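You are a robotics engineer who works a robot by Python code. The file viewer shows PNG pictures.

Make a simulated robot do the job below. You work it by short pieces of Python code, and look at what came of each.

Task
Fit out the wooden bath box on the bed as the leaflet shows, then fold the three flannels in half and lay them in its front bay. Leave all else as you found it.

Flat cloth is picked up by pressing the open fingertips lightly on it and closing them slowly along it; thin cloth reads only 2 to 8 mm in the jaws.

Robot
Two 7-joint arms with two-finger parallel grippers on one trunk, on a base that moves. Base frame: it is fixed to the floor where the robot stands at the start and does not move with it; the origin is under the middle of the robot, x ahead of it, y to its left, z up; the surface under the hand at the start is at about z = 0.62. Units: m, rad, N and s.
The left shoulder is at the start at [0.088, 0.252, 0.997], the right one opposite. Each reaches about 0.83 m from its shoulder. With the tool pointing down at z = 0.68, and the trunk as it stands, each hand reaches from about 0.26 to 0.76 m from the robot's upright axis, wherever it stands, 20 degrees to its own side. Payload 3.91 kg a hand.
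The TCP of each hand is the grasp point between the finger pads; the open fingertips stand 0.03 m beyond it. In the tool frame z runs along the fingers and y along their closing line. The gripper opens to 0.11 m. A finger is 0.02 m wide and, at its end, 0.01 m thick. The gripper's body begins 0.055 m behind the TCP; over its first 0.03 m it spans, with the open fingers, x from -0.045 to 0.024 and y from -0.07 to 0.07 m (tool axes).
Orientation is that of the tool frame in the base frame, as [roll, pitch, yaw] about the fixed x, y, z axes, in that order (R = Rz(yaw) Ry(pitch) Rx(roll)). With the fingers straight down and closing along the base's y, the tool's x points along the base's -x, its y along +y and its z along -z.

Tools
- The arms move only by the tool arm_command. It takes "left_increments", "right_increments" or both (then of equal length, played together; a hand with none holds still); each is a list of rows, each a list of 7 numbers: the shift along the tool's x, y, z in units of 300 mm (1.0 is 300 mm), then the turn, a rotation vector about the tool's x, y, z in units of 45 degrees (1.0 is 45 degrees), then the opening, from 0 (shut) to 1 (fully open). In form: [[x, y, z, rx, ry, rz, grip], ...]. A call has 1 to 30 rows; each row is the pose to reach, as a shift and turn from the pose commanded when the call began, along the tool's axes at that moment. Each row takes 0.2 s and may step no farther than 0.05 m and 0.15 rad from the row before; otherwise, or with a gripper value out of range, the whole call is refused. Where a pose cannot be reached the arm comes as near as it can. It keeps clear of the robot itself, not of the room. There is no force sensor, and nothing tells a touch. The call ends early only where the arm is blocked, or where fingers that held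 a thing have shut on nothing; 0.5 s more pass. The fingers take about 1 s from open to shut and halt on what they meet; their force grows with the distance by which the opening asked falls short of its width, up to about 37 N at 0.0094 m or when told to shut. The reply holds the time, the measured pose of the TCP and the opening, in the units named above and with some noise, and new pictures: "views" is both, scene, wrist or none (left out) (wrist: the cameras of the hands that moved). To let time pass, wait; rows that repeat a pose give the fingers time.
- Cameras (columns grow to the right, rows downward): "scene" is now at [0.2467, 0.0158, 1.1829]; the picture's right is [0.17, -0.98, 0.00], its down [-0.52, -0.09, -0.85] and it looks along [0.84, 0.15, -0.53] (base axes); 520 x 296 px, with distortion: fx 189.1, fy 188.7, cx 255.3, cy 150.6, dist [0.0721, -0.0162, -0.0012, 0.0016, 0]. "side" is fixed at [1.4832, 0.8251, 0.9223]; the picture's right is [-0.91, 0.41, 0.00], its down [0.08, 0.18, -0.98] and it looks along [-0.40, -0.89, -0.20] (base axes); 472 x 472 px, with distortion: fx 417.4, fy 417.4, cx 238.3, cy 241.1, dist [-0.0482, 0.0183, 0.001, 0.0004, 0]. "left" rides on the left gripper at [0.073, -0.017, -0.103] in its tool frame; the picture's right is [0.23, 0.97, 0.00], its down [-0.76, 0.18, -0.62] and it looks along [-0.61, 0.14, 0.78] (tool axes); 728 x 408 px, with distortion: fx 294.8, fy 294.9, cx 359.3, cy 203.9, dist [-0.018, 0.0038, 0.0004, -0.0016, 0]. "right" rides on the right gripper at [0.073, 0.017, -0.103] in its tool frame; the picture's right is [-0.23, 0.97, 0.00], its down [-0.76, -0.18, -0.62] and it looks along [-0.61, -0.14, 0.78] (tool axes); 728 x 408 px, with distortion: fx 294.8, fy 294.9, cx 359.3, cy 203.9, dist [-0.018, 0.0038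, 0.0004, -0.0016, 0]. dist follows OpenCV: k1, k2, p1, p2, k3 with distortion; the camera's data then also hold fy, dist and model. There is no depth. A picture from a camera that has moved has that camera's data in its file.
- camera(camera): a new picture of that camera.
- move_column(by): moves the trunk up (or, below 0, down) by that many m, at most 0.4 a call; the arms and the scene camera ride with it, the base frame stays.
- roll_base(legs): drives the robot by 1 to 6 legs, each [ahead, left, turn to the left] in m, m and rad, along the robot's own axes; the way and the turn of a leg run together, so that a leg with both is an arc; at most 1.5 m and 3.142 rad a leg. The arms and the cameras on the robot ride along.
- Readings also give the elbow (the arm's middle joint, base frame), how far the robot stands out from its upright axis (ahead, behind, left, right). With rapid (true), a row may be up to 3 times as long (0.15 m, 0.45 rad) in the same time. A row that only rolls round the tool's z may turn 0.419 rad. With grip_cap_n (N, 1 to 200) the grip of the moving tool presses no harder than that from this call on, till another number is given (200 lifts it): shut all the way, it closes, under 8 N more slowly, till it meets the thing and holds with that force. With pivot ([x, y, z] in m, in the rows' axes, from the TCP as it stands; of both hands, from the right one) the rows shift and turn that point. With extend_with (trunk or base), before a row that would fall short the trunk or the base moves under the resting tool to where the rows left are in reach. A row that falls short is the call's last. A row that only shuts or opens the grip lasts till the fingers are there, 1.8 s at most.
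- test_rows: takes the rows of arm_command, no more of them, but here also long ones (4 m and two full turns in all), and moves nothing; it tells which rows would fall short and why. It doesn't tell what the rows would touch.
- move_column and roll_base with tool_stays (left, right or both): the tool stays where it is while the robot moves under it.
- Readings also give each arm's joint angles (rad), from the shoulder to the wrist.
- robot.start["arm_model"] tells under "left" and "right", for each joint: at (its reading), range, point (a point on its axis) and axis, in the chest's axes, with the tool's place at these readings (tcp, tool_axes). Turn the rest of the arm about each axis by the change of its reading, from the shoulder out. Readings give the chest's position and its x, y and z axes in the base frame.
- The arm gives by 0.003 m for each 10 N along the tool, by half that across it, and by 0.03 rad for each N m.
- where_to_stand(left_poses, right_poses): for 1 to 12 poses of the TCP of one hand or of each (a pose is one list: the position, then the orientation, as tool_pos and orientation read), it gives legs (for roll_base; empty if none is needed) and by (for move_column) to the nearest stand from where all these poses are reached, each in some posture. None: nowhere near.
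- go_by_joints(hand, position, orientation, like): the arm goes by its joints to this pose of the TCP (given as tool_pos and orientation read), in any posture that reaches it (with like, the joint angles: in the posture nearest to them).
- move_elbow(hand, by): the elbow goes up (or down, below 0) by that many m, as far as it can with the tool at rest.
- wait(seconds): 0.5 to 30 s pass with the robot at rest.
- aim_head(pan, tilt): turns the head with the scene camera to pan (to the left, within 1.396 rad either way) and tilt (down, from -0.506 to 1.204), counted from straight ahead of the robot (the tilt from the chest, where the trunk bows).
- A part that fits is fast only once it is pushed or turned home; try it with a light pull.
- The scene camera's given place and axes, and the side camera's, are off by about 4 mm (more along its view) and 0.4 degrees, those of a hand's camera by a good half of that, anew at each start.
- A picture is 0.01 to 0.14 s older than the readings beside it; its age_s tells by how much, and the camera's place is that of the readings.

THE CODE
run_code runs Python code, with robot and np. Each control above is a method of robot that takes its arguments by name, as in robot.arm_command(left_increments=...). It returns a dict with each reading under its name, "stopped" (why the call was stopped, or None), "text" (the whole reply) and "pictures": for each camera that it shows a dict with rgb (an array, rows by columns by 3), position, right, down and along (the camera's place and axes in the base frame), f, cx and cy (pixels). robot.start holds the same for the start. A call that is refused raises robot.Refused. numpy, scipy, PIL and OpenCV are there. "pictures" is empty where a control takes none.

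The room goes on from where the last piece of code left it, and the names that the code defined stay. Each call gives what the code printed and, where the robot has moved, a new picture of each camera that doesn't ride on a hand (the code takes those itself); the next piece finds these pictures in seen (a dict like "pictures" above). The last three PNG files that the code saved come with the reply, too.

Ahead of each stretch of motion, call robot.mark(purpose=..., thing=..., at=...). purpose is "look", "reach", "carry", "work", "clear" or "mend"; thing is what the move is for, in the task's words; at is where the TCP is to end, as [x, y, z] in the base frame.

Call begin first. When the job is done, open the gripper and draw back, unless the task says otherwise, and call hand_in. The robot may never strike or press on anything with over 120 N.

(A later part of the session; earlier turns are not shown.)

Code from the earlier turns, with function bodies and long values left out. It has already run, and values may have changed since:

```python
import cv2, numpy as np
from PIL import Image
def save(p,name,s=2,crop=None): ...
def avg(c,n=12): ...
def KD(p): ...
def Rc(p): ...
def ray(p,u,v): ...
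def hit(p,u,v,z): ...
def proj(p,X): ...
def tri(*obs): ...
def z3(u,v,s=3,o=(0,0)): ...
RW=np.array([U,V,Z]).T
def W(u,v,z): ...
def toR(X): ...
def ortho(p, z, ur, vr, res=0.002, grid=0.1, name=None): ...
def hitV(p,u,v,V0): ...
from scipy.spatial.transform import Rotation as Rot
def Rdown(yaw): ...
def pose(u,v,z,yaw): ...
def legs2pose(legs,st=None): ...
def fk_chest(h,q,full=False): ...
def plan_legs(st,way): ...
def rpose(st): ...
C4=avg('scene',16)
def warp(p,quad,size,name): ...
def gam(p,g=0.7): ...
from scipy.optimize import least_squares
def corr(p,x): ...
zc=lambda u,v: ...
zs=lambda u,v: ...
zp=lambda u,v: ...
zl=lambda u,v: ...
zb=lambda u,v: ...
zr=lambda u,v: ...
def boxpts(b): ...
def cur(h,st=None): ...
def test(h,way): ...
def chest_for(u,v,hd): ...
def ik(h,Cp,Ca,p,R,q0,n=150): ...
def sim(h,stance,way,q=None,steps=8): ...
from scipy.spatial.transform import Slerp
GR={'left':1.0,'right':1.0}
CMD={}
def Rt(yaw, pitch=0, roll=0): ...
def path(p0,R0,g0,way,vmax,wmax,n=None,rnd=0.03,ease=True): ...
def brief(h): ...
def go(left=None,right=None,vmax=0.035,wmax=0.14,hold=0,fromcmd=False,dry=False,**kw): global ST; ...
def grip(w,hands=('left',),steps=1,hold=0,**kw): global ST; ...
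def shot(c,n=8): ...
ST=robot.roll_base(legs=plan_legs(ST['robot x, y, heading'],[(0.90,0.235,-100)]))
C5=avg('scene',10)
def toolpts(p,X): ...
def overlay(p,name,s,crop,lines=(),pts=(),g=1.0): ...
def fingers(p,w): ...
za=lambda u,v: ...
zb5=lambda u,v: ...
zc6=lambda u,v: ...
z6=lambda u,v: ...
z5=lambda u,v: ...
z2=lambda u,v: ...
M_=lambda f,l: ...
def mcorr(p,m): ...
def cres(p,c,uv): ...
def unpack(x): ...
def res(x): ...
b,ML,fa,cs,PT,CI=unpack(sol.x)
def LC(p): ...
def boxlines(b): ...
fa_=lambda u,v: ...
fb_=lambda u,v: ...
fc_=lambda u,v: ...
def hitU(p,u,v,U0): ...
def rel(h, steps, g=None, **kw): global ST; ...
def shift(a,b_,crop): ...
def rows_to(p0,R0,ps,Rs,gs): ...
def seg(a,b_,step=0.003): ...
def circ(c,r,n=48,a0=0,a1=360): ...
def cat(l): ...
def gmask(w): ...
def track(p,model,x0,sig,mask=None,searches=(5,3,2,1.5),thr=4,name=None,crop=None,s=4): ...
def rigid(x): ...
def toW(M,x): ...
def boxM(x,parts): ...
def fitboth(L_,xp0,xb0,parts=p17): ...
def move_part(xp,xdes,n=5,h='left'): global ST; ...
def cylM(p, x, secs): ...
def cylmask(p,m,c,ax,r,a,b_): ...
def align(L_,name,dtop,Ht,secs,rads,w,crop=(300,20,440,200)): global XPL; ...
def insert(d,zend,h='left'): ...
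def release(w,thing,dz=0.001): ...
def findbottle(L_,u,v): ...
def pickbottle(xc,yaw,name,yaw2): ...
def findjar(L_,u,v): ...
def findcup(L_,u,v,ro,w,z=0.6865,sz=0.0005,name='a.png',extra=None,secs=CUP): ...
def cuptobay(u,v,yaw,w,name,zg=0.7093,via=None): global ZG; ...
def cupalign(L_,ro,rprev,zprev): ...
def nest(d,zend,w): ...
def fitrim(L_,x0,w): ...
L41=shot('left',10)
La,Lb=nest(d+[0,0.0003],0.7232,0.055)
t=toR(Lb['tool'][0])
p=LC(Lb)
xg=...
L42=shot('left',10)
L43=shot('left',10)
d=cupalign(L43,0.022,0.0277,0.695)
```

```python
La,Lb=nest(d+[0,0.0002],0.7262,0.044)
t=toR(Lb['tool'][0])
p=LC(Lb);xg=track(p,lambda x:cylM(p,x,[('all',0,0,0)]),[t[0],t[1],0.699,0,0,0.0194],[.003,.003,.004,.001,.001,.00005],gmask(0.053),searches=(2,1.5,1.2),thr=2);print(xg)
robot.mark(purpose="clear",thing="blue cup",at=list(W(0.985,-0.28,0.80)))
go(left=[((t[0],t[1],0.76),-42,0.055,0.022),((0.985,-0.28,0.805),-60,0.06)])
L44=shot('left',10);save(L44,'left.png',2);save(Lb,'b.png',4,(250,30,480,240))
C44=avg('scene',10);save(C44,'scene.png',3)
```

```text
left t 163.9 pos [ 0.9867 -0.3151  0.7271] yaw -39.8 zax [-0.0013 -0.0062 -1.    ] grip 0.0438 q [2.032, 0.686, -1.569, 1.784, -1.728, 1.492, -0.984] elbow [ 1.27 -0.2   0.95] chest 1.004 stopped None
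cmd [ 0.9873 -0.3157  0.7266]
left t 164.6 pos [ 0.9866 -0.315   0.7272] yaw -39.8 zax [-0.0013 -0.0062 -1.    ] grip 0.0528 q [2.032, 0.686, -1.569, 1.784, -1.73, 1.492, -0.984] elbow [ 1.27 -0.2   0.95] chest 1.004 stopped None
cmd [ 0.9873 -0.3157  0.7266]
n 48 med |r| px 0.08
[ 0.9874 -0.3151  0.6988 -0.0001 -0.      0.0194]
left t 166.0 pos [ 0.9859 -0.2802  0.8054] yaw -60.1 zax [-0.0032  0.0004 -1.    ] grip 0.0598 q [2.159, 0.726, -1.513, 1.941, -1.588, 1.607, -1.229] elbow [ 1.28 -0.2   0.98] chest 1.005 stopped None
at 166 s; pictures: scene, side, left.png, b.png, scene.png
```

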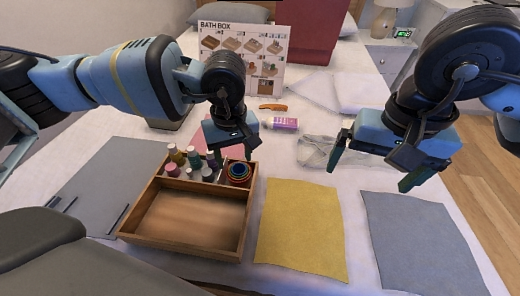

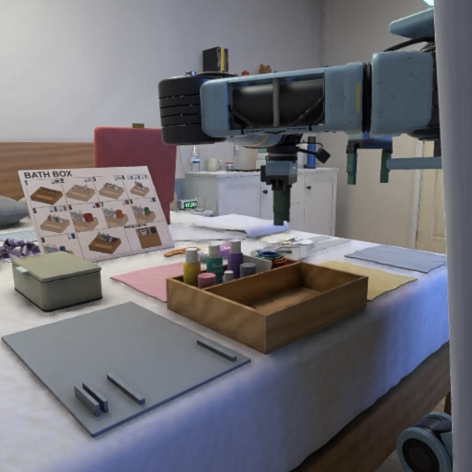

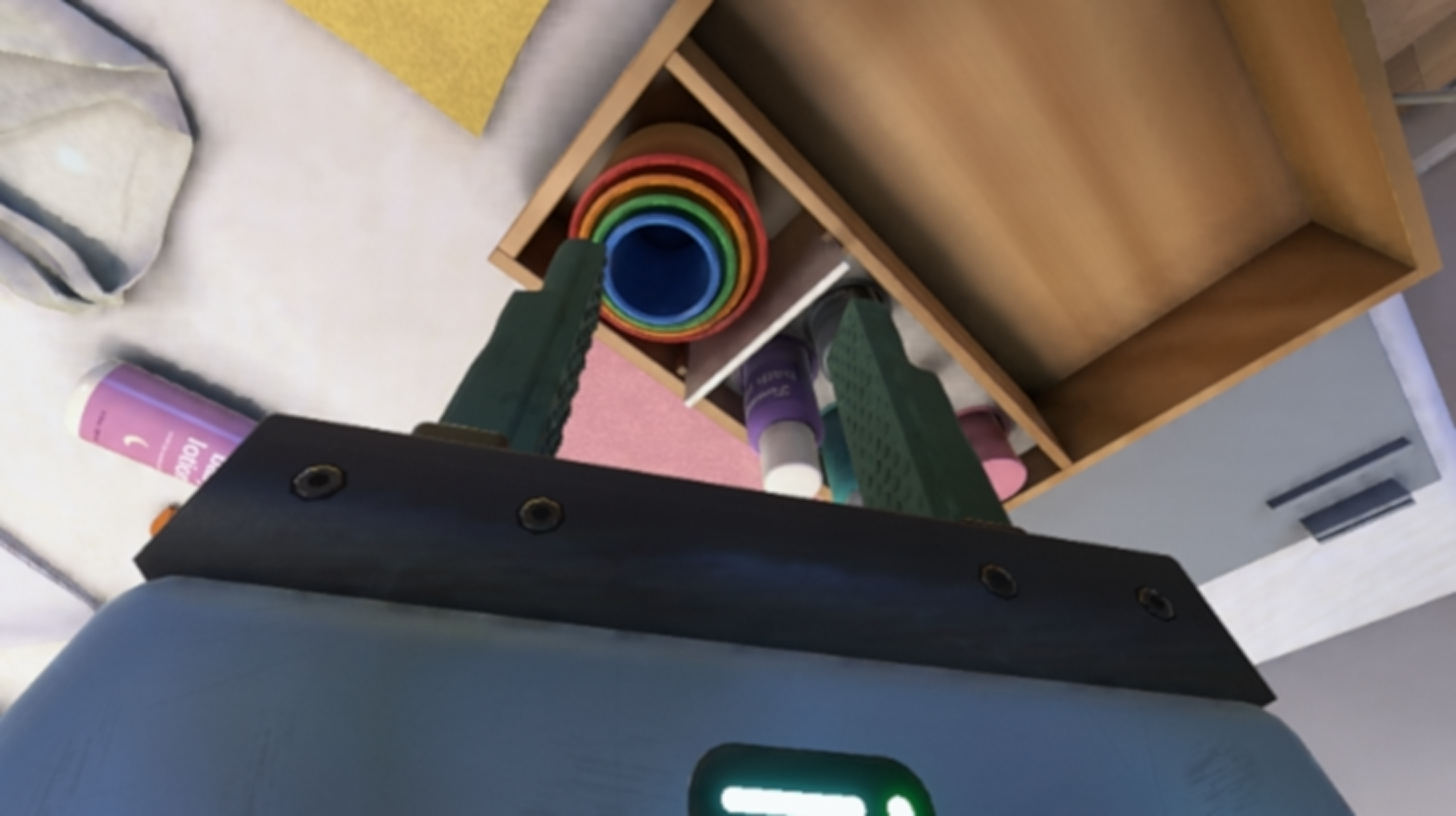

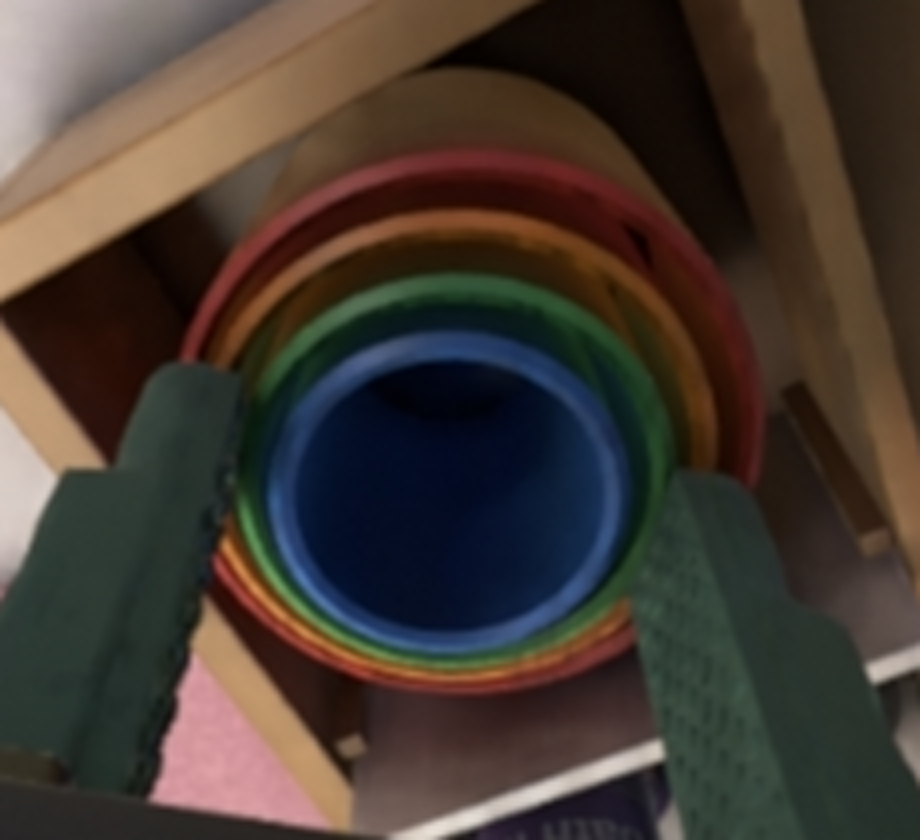

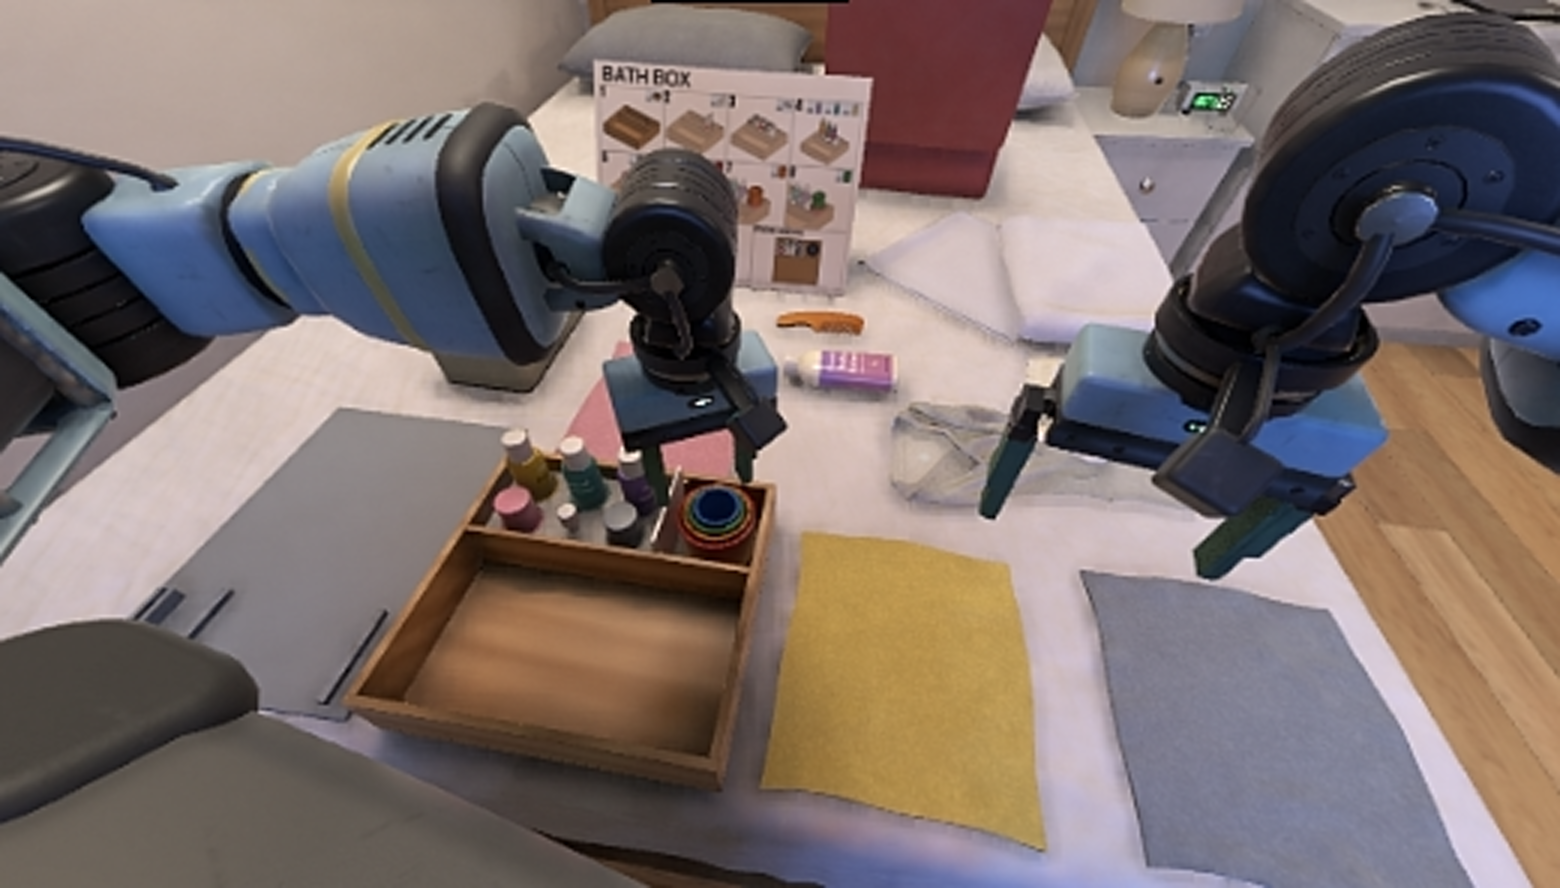

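```python
def boxall(x=None):
    h=0.141;t=0.0078;f=0.1608
    l=[seg((-h,0.0058,0),(h,0.0058,0)),seg((-h,f,0),(h,f,0)),seg((-h-t,-0.1,0),(-h-t,f+t,0)),seg((-h,-0.09,0),(-h,f,0)),seg((h,-0.09,0),(h,f,0)),seg((h+t,-0.1,0),(h+t,f+t,0)),seg((-h,-0.096-t,0),(-0.06,-0.096-t,0))]
    return cat(l)
p=LC(L44)
print('front inner corner',toR(hit(p,*z2(1416,270),0.6817)),'outer',toR(hit(p,*z2(1440,270),0.6817)))
# scene mount correction from the first bundle
R0c=Rc(C4);R1c=Rc(cs['C']);MC=np.r_[R0c.T@(cs['C']['position']-C4['position']),Rot.from_matrix(R0c.T@R1c).as_rotvec()];print(MC)
def SCc(p):return mcorr(p,MC)
q=SCc(C44)
X=boxall()[0]+[1.0842,-0.2634,0.6817]
overlay(q,'a.png',6,(100,140,300,280),pts=[RW@x for x in X[::6]])
ortho(q,0.621,(0.33,1.30),(-0.68,-0.04),0.0006,grid=0.05,name='b.png')
ortho(SCc(C5),0.621,(0.85,1.35),(-0.70,-0.30),0.0005,grid=0.05,name='c.png');
```

```text
front inner corner [ 1.2211 -0.1037  0.6817] outer [ 1.2286 -0.0966  0.6817]
[ 0.001   0.0013 -0.0003  0.0053  0.005  -0.0062]
at 166 s; pictures: a.png, b.png, c.png
```

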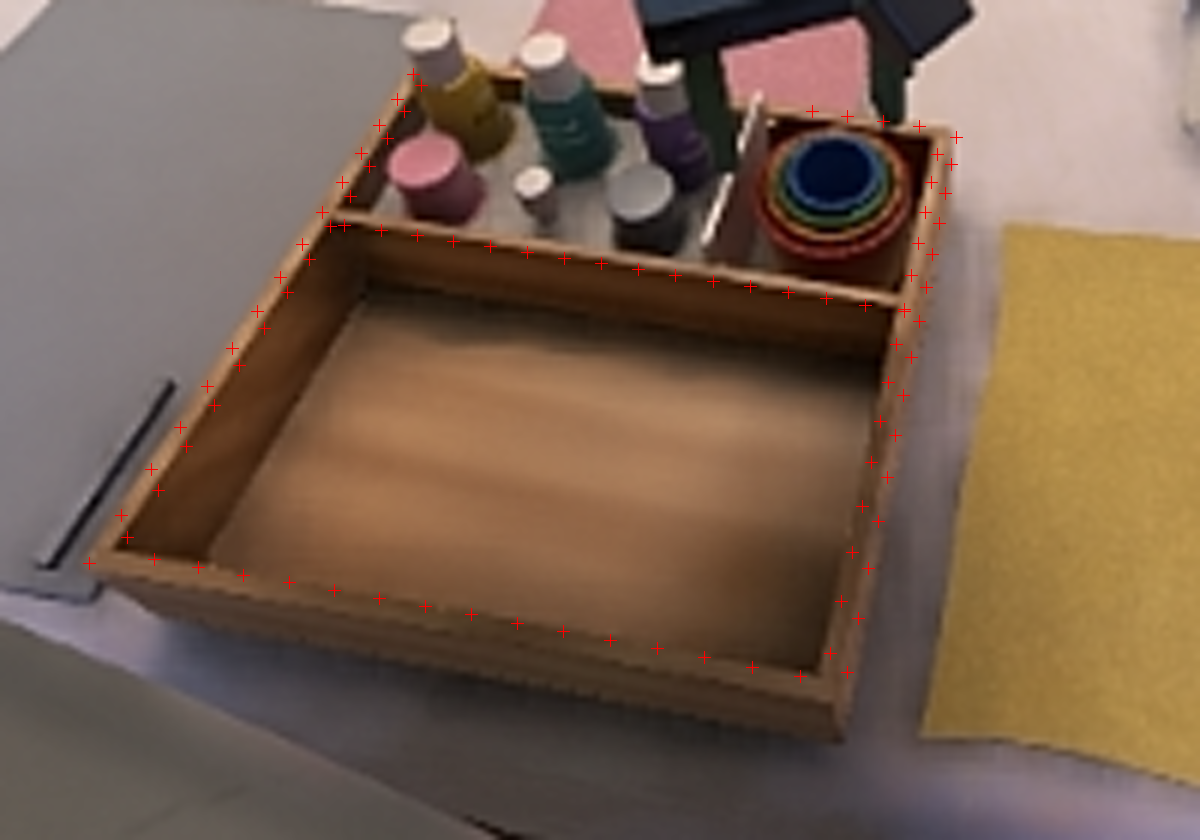

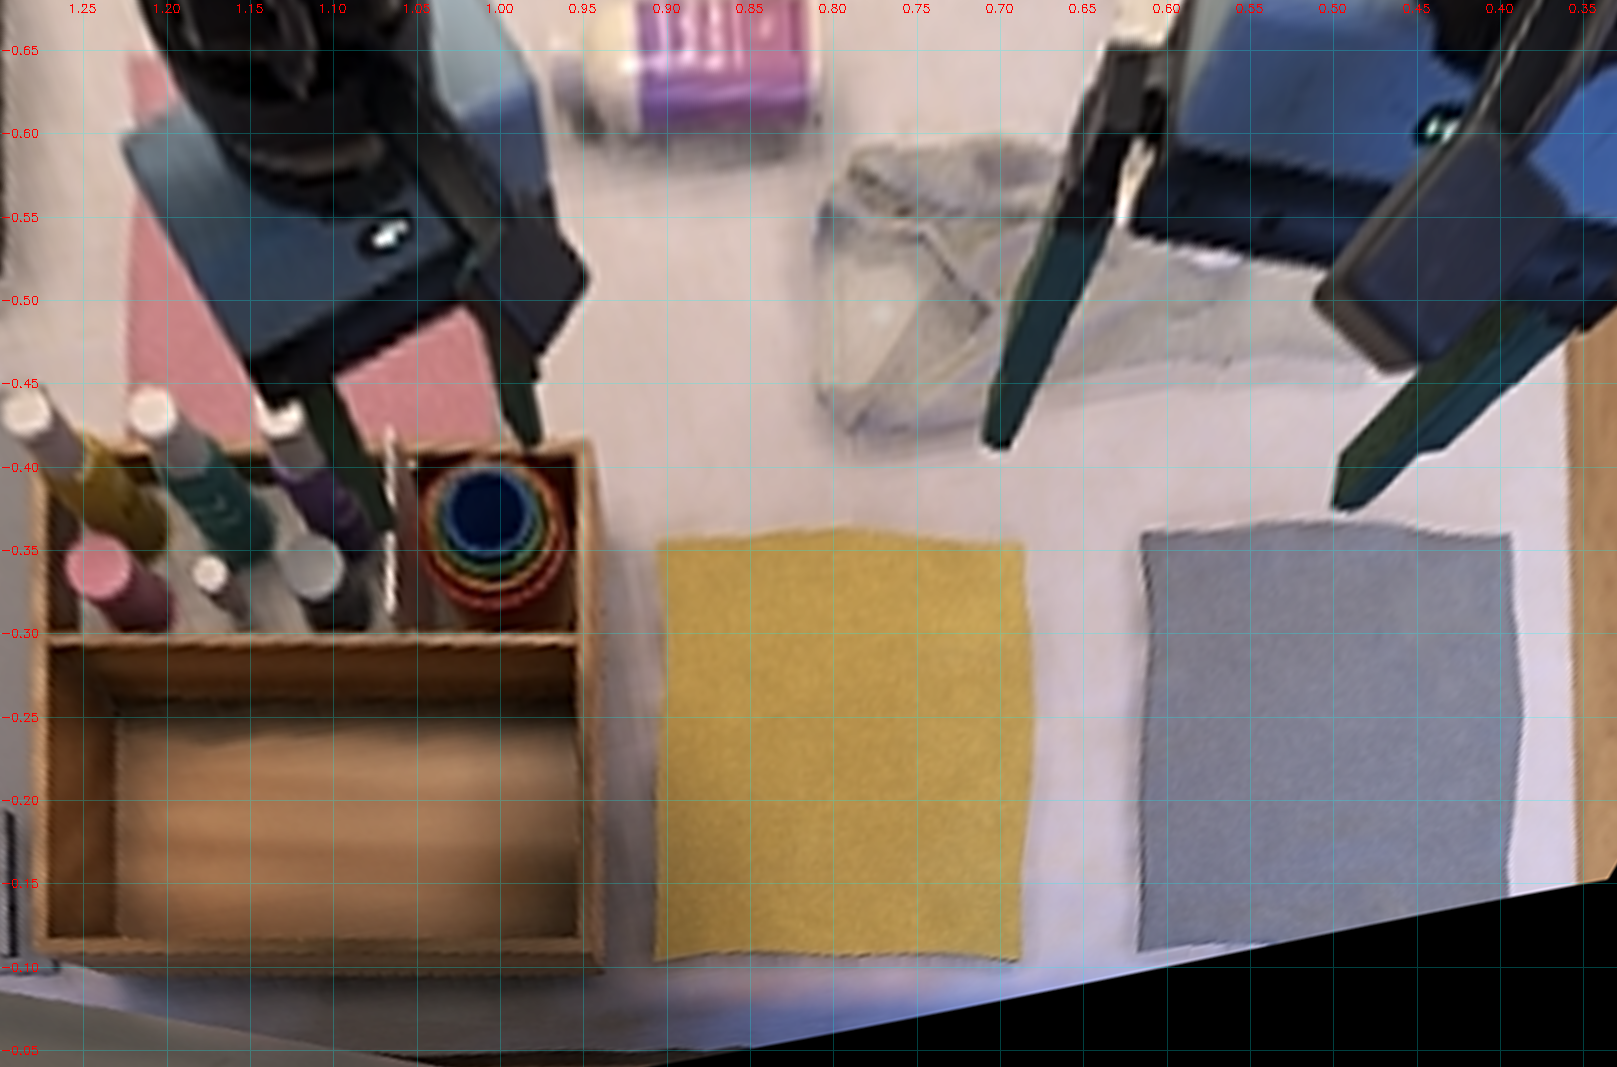

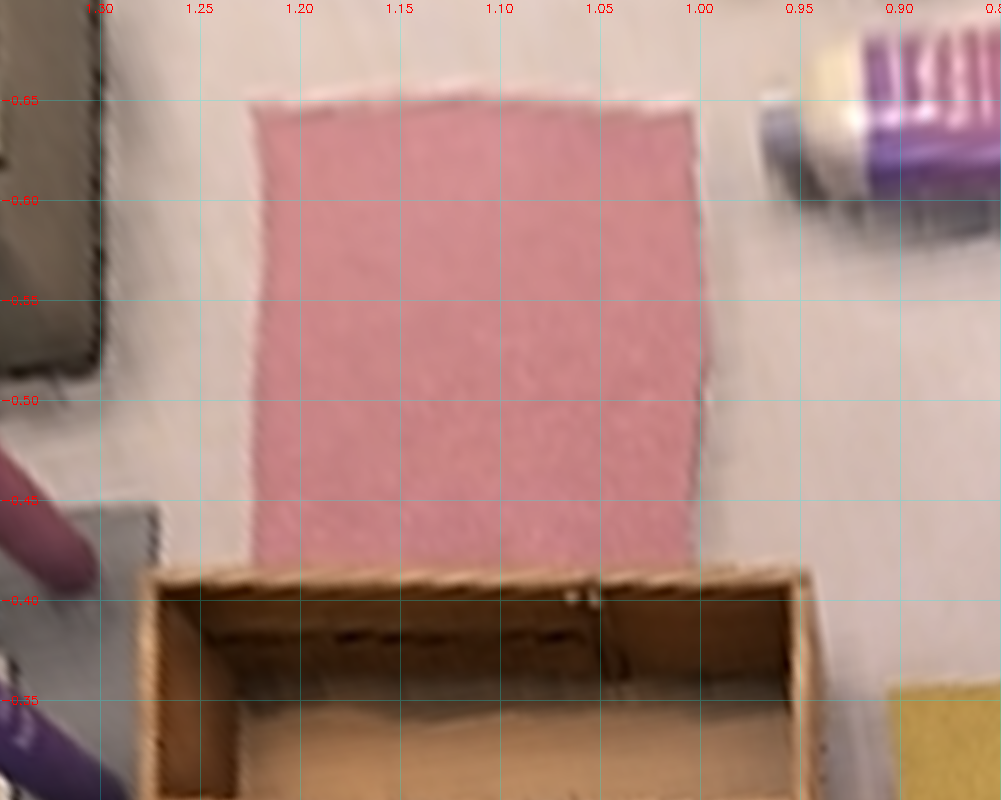

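```python
TL,TR=10,13
def tipw(h,u,v,z,w=None,vm=None,roll=0,pitch=None):
    R=Rt(0,TL if pitch is None else pitch,roll) if h=='left' else Rt(180,TR if pitch is None else pitch,-roll)
    t=np.array([u,v,z])-0.03*toR(R[:,2])
    return (tuple(t),R,w)+((vm,) if vm else ())
def both(l):
    return {h:[tipw(h,c+s*half,*rest) for c,half,*rest in l] for h,s in(('left',1),('right',-1))}
def test2(ways):
    args={}
    for h,wy in ways.items():
        p0,R0=cur(h);args[h+'_increments']=rows_to(p0,R0,[W(*w[0]) for w in wy],[w[1] for w in wy],[0.4]*len(wy))
    print(robot.test_rows(**args)['text'])
test2(both([(0.796,0.088,-0.2305,0.68),(0.796,0.088,-0.2305,0.617),(0.796,0.088,-0.23,0.81),(1.084,0.088,-0.235,0.81),(1.084,0.088,-0.235,0.73),(1.084,0.088,-0.13,0.635)]))
def sim2(stance,ways,qs=None,steps=6):
    Cp,Ca=chest_for(*stance);Cp=Cp-[0,0,0.004];out={}
    for h,wy in ways.items():
        q=np.array(ST[h+'_joint angles']) if qs is None else qs[h]
        T,Rr=fk_chest(h,q);lp=Cp+Ca@T;lR=Ca@Rr
        for w in wy:
            P_=W(*w[0]);sl=Slerp([0,1],Rot.from_matrix(np.array([lR,w[1]])))
            for s in np.linspace(0,1,steps+1)[1:]:q,e,el=ik(h,Cp,Ca,lp+(P_-lp)*s,sl(s).as_matrix(),q)
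            lp,lR=P_,w[1];print(h,np.array(w[0]),'err %.4f'%e,np.round(q,2),'elbow',np.round(el,2))
        out[h]=q
    return out
qs=sim2(rpose(ST),both([(0.796,0.088,-0.2305,0.68),(0.796,0.088,-0.2305,0.617),(1.084,0.088,-0.235,0.81),(1.084,0.088,-0.13,0.635)]))
```

```text
every row is in reach
left [ 0.8892 -0.2305  0.7095] err 0.0000 [ 1.93  0.54 -1.56  1.94 -1.83  1.37  0.01] elbow [ 1.23 -0.2   0.91]
left [ 0.8892 -0.2305  0.6465] err 0.0002 [ 1.83  0.52 -1.62  1.87 -1.94  1.27 -0.02] elbow [ 1.22 -0.2   0.88]
left [ 1.1772 -0.235   0.8395] err 0.0000 [ 2.14  1.4  -1.39  2.17 -1.41  1.53 -0.62] elbow [ 1.44 -0.03  0.99]
left [ 1.1772 -0.13    0.6645] err 0.0000 [ 1.77  1.53 -1.72  2.41 -1.95  1.06 -0.47] elbow [1.46 0.01 0.97]
right [ 0.7013 -0.2305  0.7092] err 0.0000 [ 1.96  0.66 -1.57  1.84 -1.66  1.29 -0.57] elbow [ 0.41 -0.05  0.93]
right [ 0.7013 -0.2305  0.6462] err 0.0002 [ 1.87  0.64 -1.63  1.76 -1.75  1.19 -0.61] elbow [ 0.42 -0.04  0.9 ]
right [ 0.9893 -0.235   0.8392] err 0.0001 [ 2.17 -0.13 -1.44  1.41 -1.57  1.47 -0.21] elbow [ 0.65 -0.14  0.99]
right [ 0.9893 -0.13    0.6642] err 0.0000 [ 1.9  -0.08 -1.75  1.7  -1.91  1.24  0.08] elbow [ 0.64 -0.13  0.89]
at 166 s; pictures: scene, side
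```

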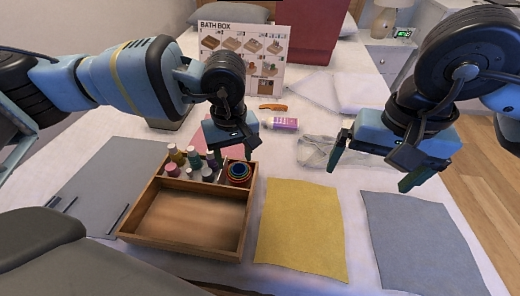

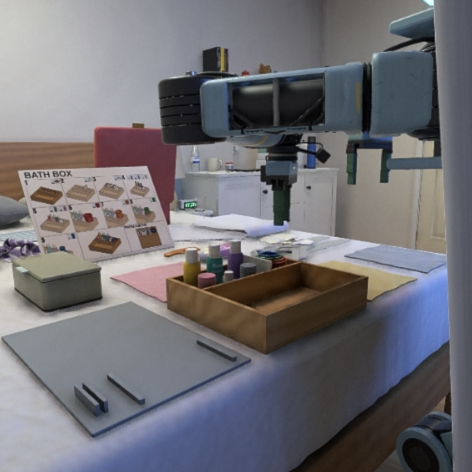

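```python
robot.mark(purpose="reach",thing="yellow flannel",at=list(W(0.889,-0.2305,0.647)))
ways=both([(0.796,0.088,-0.2305,0.72,0.046),(0.796,0.088,-0.2305,0.668,0.046,0.022)])
ways['left'][0]=tipw('left',0.895,-0.235,0.745,0.046)
go(**ways)
L45=shot('left',8);R45=shot('right',10);save(L45,'left.png',2);save(gam(R45),'right.png',2)
```

```text
left t 169.2 pos [ 0.8888 -0.2304  0.6969] yaw -0.2 zax [-0.1682  0.0022 -0.9858] grip 0.0468 q [1.93, 0.543, -1.587, 1.944, -1.847, 1.342, 0.014] elbow [ 1.23 -0.21  0.91] chest 1.0034 stopped None
right t 169.2 pos [ 0.7015 -0.2307  0.6969] yaw -179.9 zax [ 0.2212  0.     -0.9752] grip 0.0461 q [1.951, 0.651, -1.581, 1.834, -1.684, 1.278, -0.578] elbow [ 0.42 -0.05  0.92] chest 1.0034 stopped None
at 169 s; pictures: scene, side, left.png, right.png
```

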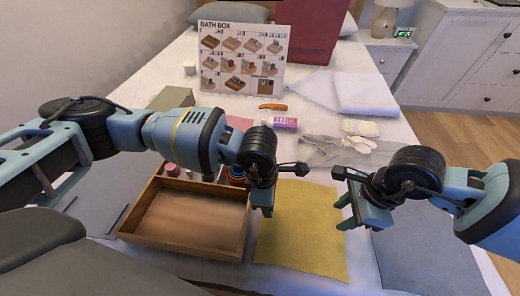

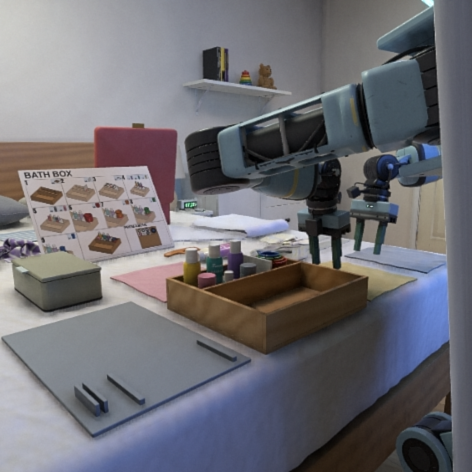

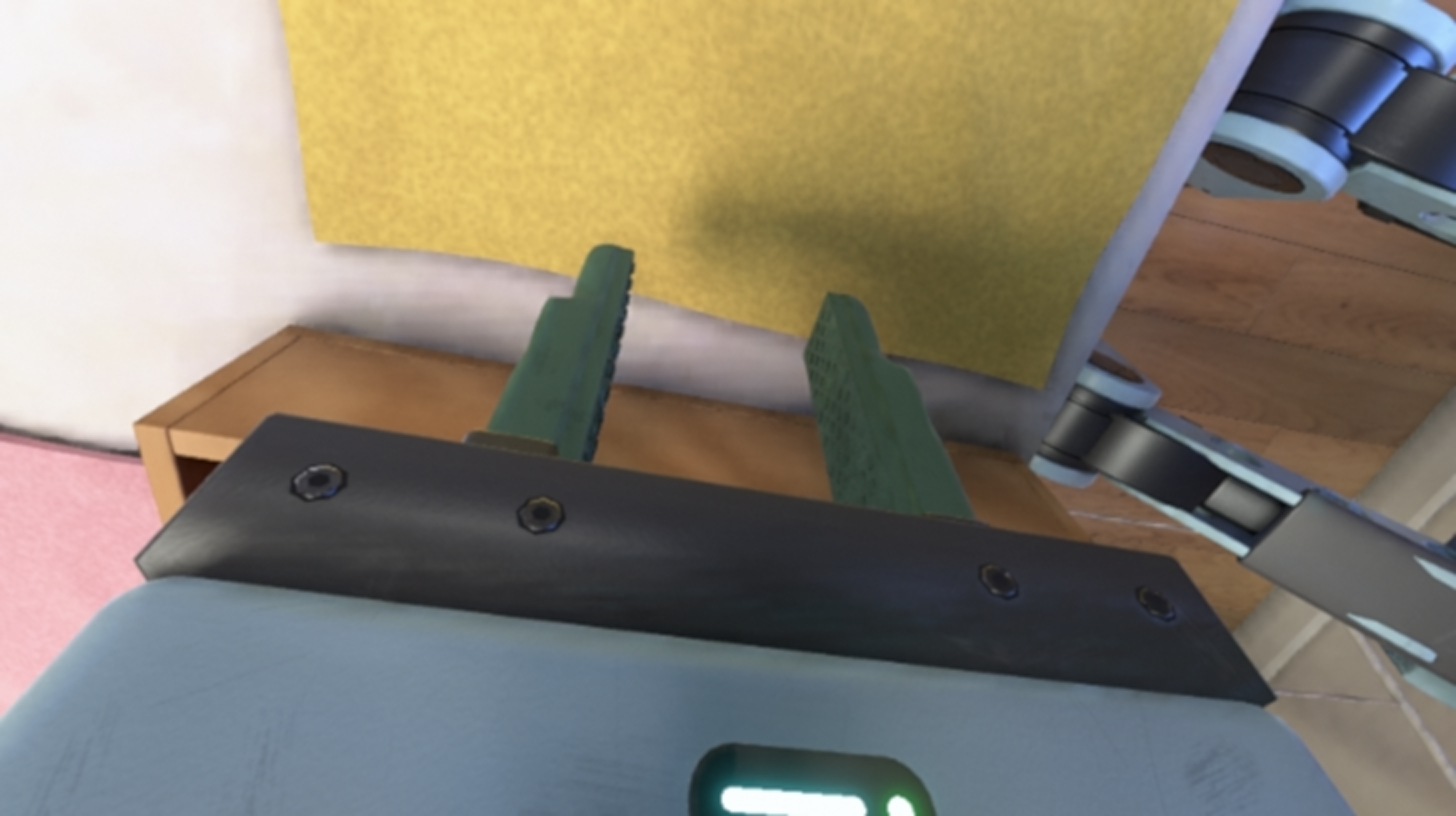

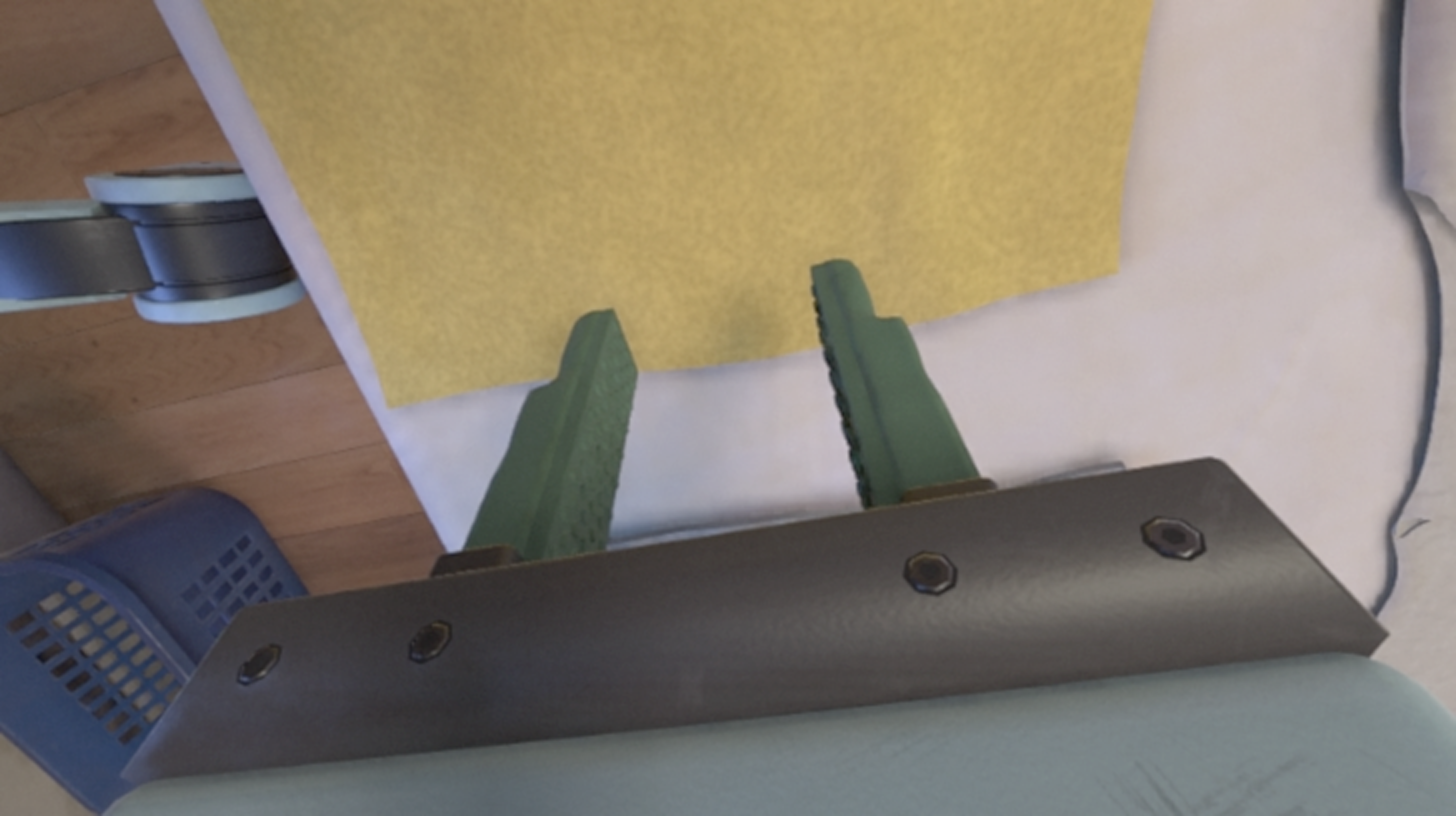

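```python
tr_,Rr_=R45['tool'];TCR=dict(R45);TCR['position']=Rr_.T@(R45['position']-tr_);TCR['right'],TCR['down'],TCR['along']=(Rr_.T@Rc(R45)).T
FR=[(z2(492,337),-1,1,0.11),(z2(524,394),-1,-1,0.11),(z2(952,237),1,1,0.11),(z2(951,307),1,-1,0.11),(z2(611,310),-1,1,0.0461),(z2(638,372),-1,-1,0.0461),(z2(811,267),1,1,0.0461)]
f=lambda m:np.r_[((proj(mcorr(TCR,m),[[sx*fa[0],sy*(w/2+fa[1]),0.03] for uv,sy,sx,w in FR])-np.array([a[0] for a in FR]))/0.7).ravel(),m[:3]/0.002,m[3:]/0.004]
so=least_squares(f,np.zeros(6),x_scale=0.002);MRt=so.x;print(MRt,np.round(so.fun,1))
def RC(p):return mcorr(p,MRt)
zc_=0.6225
for n,p,pts in [('L',LC(L45),[(316,240),(1045,388),(700,312)]),('R',RC(R45),[(389,407),(1118,271),(720,364)])]:
    c=[toR(hit(p,*z2(*a),zc_)) for a in pts];print(n,c,'mid',(c[0]+c[1])/2,'len',np.linalg.norm(c[0]-c[1]))
print('box bottom corner',hitU(LC(L45),*z2(290,325),0.9354),'top',hitU(LC(L45),*z2(135,424),0.9354))
print('basket',toR(hit(RC(R45),*z2(200,490),0.0)),toR(hit(RC(R45),*z2(305,590),0.0)),toR(hit(RC(R45),*z2(100,580),0.3)))
```

```text
[-0.0004 -0.003   0.0068  0.0019 -0.001   0.0044] [ 0.  -0.1 -0.4 -0.5 -0.2  0.3  0.2  0.3  1.9  0.2 -0.5 -1.2 -1.   0.6
 -0.2 -1.5  3.4  0.5 -0.2  1.1]
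L [array([ 0.9032, -0.3519,  0.6225]), array([ 0.9042, -0.1009,  0.6225]), array([ 0.9019, -0.2316,  0.6225])] mid [ 0.9037 -0.2264  0.6225] len 0.2509808690237881
R [array([ 0.6886, -0.1026,  0.6225]), array([ 0.685 , -0.3483,  0.6225]), array([ 0.6802, -0.2225,  0.6225])] mid [ 0.6868 -0.2254  0.6225] len 0.2457589161110058
box bottom corner [ 0.9354 -0.3646  0.6195] top [ 0.9354 -0.3634  0.6843]
basket [0.4019 0.7996 0.    ] [0.1589 0.7336 0.    ] [0.4394 0.6197 0.3   ]
at 169 s; pictures: none, as the robot has not moved
```

```python
def tip(h):
    p,R=cur(h);return toR(p+0.03*R[:,2])
def go2(l,r,**kw):go(left=[tipw('left',*a) for a in l],right=[tipw('right',*a) for a in r],**kw)
go2([(0.884,-0.2264,0.635,0.046,0.015),(0.884,-0.2264,0.622,0.046,0.005)],[(0.704,-0.2254,0.635,0.046,0.015),(0.704,-0.2254,0.622,0.046,0.005)])
print(tip('left'),tip('right'))
L46=shot('left',4);R46=shot('right',4)
def pair(L_,R_,name='a.png',crop=(130,20,600,280),s=1.7):
    Image.fromarray(np.hstack([cv2.resize(np.ascontiguousarray(gam(q,0.85)[crop[1]:crop[3],crop[0]:crop[2]]),None,fx=s,fy=s,interpolation=cv2.INTER_CUBIC) for q in (L_,R_)])).save(name)
pair(L46,R46)
```

```text
left t 170.9 pos [ 0.8896 -0.2266  0.6539] yaw 0.3 zax [-0.1771 -0.0004 -0.9842] grip 0.0441 q [1.866, 0.536, -1.641, 1.906, -1.929, 1.265, 0.016] elbow [ 1.23 -0.2   0.89] chest 1.0037 stopped None
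right t 170.9 pos [ 0.6978 -0.2249  0.6515] yaw -179.9 zax [ 0.228   0.0009 -0.9737] grip 0.0461 q [1.869, 0.653, -1.613, 1.798, -1.752, 1.206, -0.609] elbow [ 0.42 -0.04  0.9 ] chest 1.0037 stopped None
[ 0.8843 -0.2266  0.6244] [ 0.7047 -0.2249  0.6223]
at 171 s; pictures: scene, side, a.png
```

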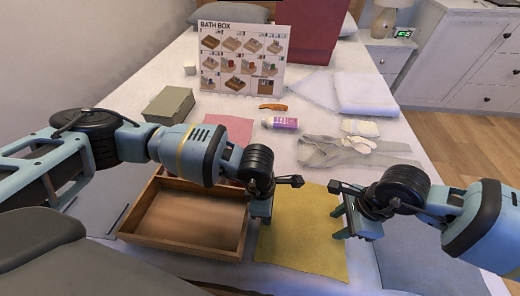

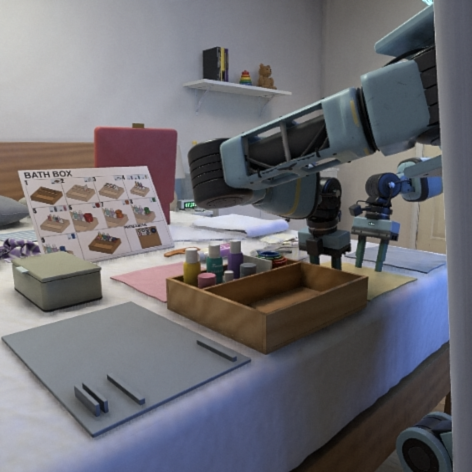

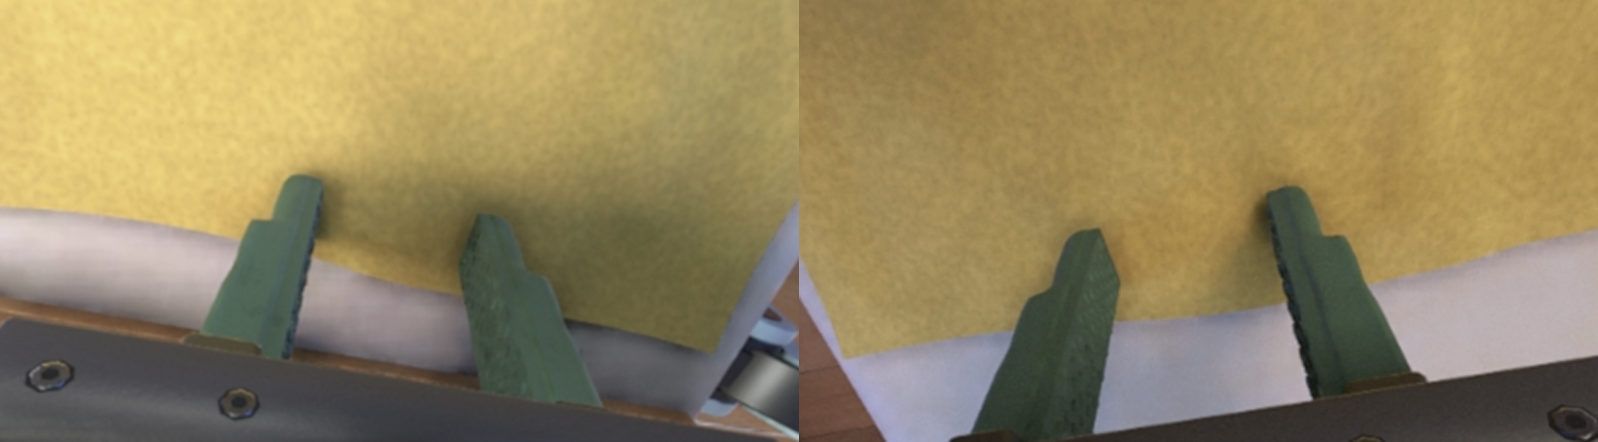

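```python
def rel2(sl,sr,gl=None,gr=None,**kw):
    global ST
    args={}
    for h,steps,g in(('left',sl,gl),('right',sr,gr)):
        p0,R0=cur(h);gs=[GR[h]]*len(steps) if g is None else [x/0.11 for x in g]
        args[h+'_increments']=rows_to(p0,R0,[p0+W(*s) for s in steps],[R0]*len(steps),gs);GR[h]=gs[-1];CMD[h]=(CMD[h][0]+W(*steps[-1]),CMD[h][1])
    ST=robot.arm_command(views='none',**args,**kw)
    for h in('left','right'):print(h,'tip',tip(h),'lag',toR(cur(h)[0]-CMD[h][0]),'w',ST[h+'_grip_width'])
    print('t',ST['time'],ST['stopped'])
rel2([(0,0,0)],[(0,0,-0.0025)])
```

```text
left tip [ 0.8842 -0.2266  0.6244] lag [ 0.0003 -0.0002  0.0024] w 0.0442
right tip [ 0.7046 -0.2249  0.6213] lag [0.0005 0.0005 0.0018] w 0.046
t 171.7 None
at 172 s; pictures: scene, side
```

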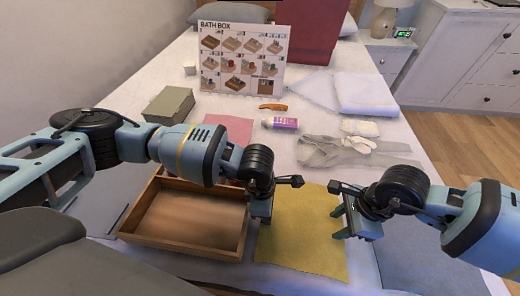

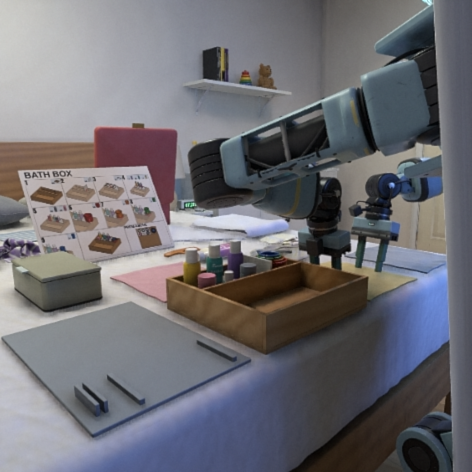

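```python
robot.mark(purpose="work",thing="yellow flannel",at=list(cur('left')[0]))
def pinch(w0=0.046,n=8):
    gs=list(np.linspace(w0,0,n+1)[1:]);rel2([(0,0,0)]*n,[(0,0,0)]*n,gs,gs,grip_cap_n=25)
pinch()
L47=shot('left',4);R47=shot('right',4);pair(L47,R47)
C47=avg('scene',4);save(C47,'b.png',6,(220,140,400,296))
```

```text
left tip [ 0.8832 -0.2251  0.6252] lag [-0.0006  0.0012  0.0032] w 0.0051
right tip [ 0.7049 -0.2255  0.6216] lag [ 0.0007 -0.0001  0.0021] w 0.0044
t 175.5 None
at 176 s; pictures: scene, side, a.png, b.png
```

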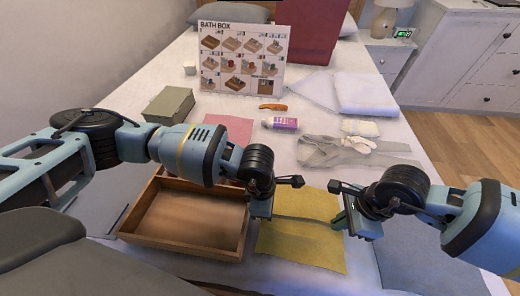

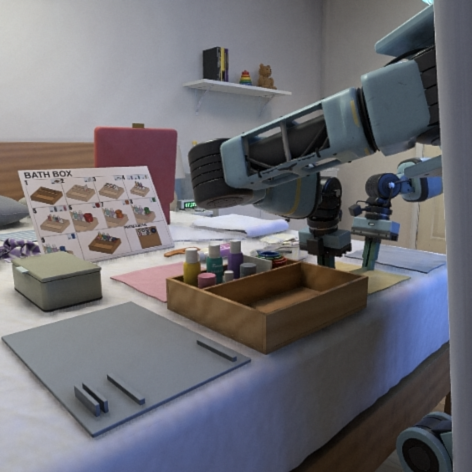

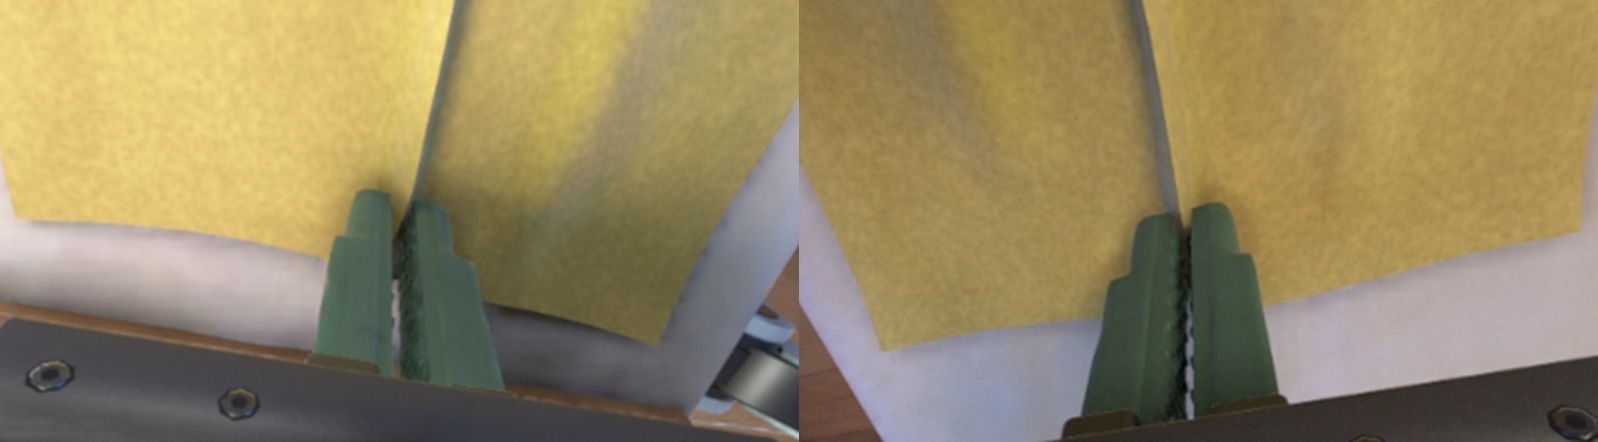

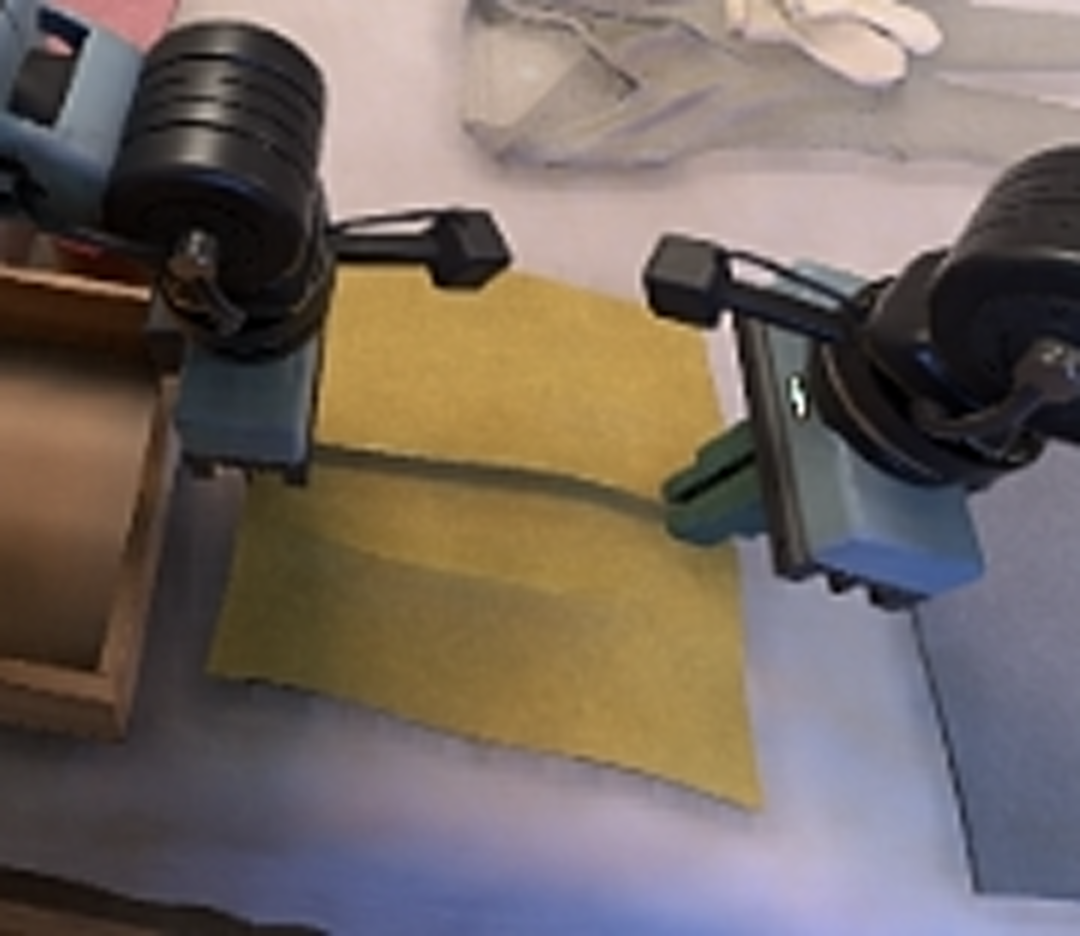

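```python
zq=lambda u,v:z3(u,v,1.7,(130,20))
for n,p,pts,h in [('L',LC(L47),[(18,218),(657,343)],'left'),('R',RC(R47),[(883-799,350),(1581-799,232)],'right')]:
    print(n,[toR(hit(p,*zq(*a),zc_))-tip(h) for a in pts])
robot.mark(purpose="carry",thing="yellow flannel",at=list(W(1.179,-0.135,0.67)))
go2([(0.884,-0.2264,0.66,None,0.015),(0.884,-0.226,0.795,None,0.028)],[(0.704,-0.2254,0.658,None,0.015),(0.704,-0.225,0.792,None,0.028)],fromcmd=True)
L48=shot('left',4);R48=shot('right',4);pair(L48,R48)
C48=avg('scene',4);save(C48,'b.png',5,(220,100,440,296))
S48=avg('side',4);save(S48,'c.png',6,(260,150,440,320))
```

```text
L [array([ 0.0211, -0.1075, -0.0027]), array([ 0.0232,  0.102 , -0.0027])]
R [array([-0.0148,  0.1071,  0.0009]), array([-0.02  , -0.1067,  0.0009])]
left t 177.8 pos [ 0.8901 -0.2263  0.8242] yaw 0.1 zax [-0.179   0.0043 -0.9838] grip 0.0046 q [2.138, 0.559, -1.435, 2.019, -1.583, 1.504, 0.066] elbow [ 1.23 -0.22  0.98] chest 1.0033 stopped None
right t 177.8 pos [ 0.6972 -0.2248  0.8215] yaw 179.7 zax [ 0.2348  0.0024 -0.972 ] grip 0.0042 q [2.154, 0.693, -1.464, 1.915, -1.459, 1.45, -0.527] elbow [ 0.4  -0.04  0.98] chest 1.0033 stopped None
at 179 s; pictures: scene, side, a.png, b.png, c.png
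```

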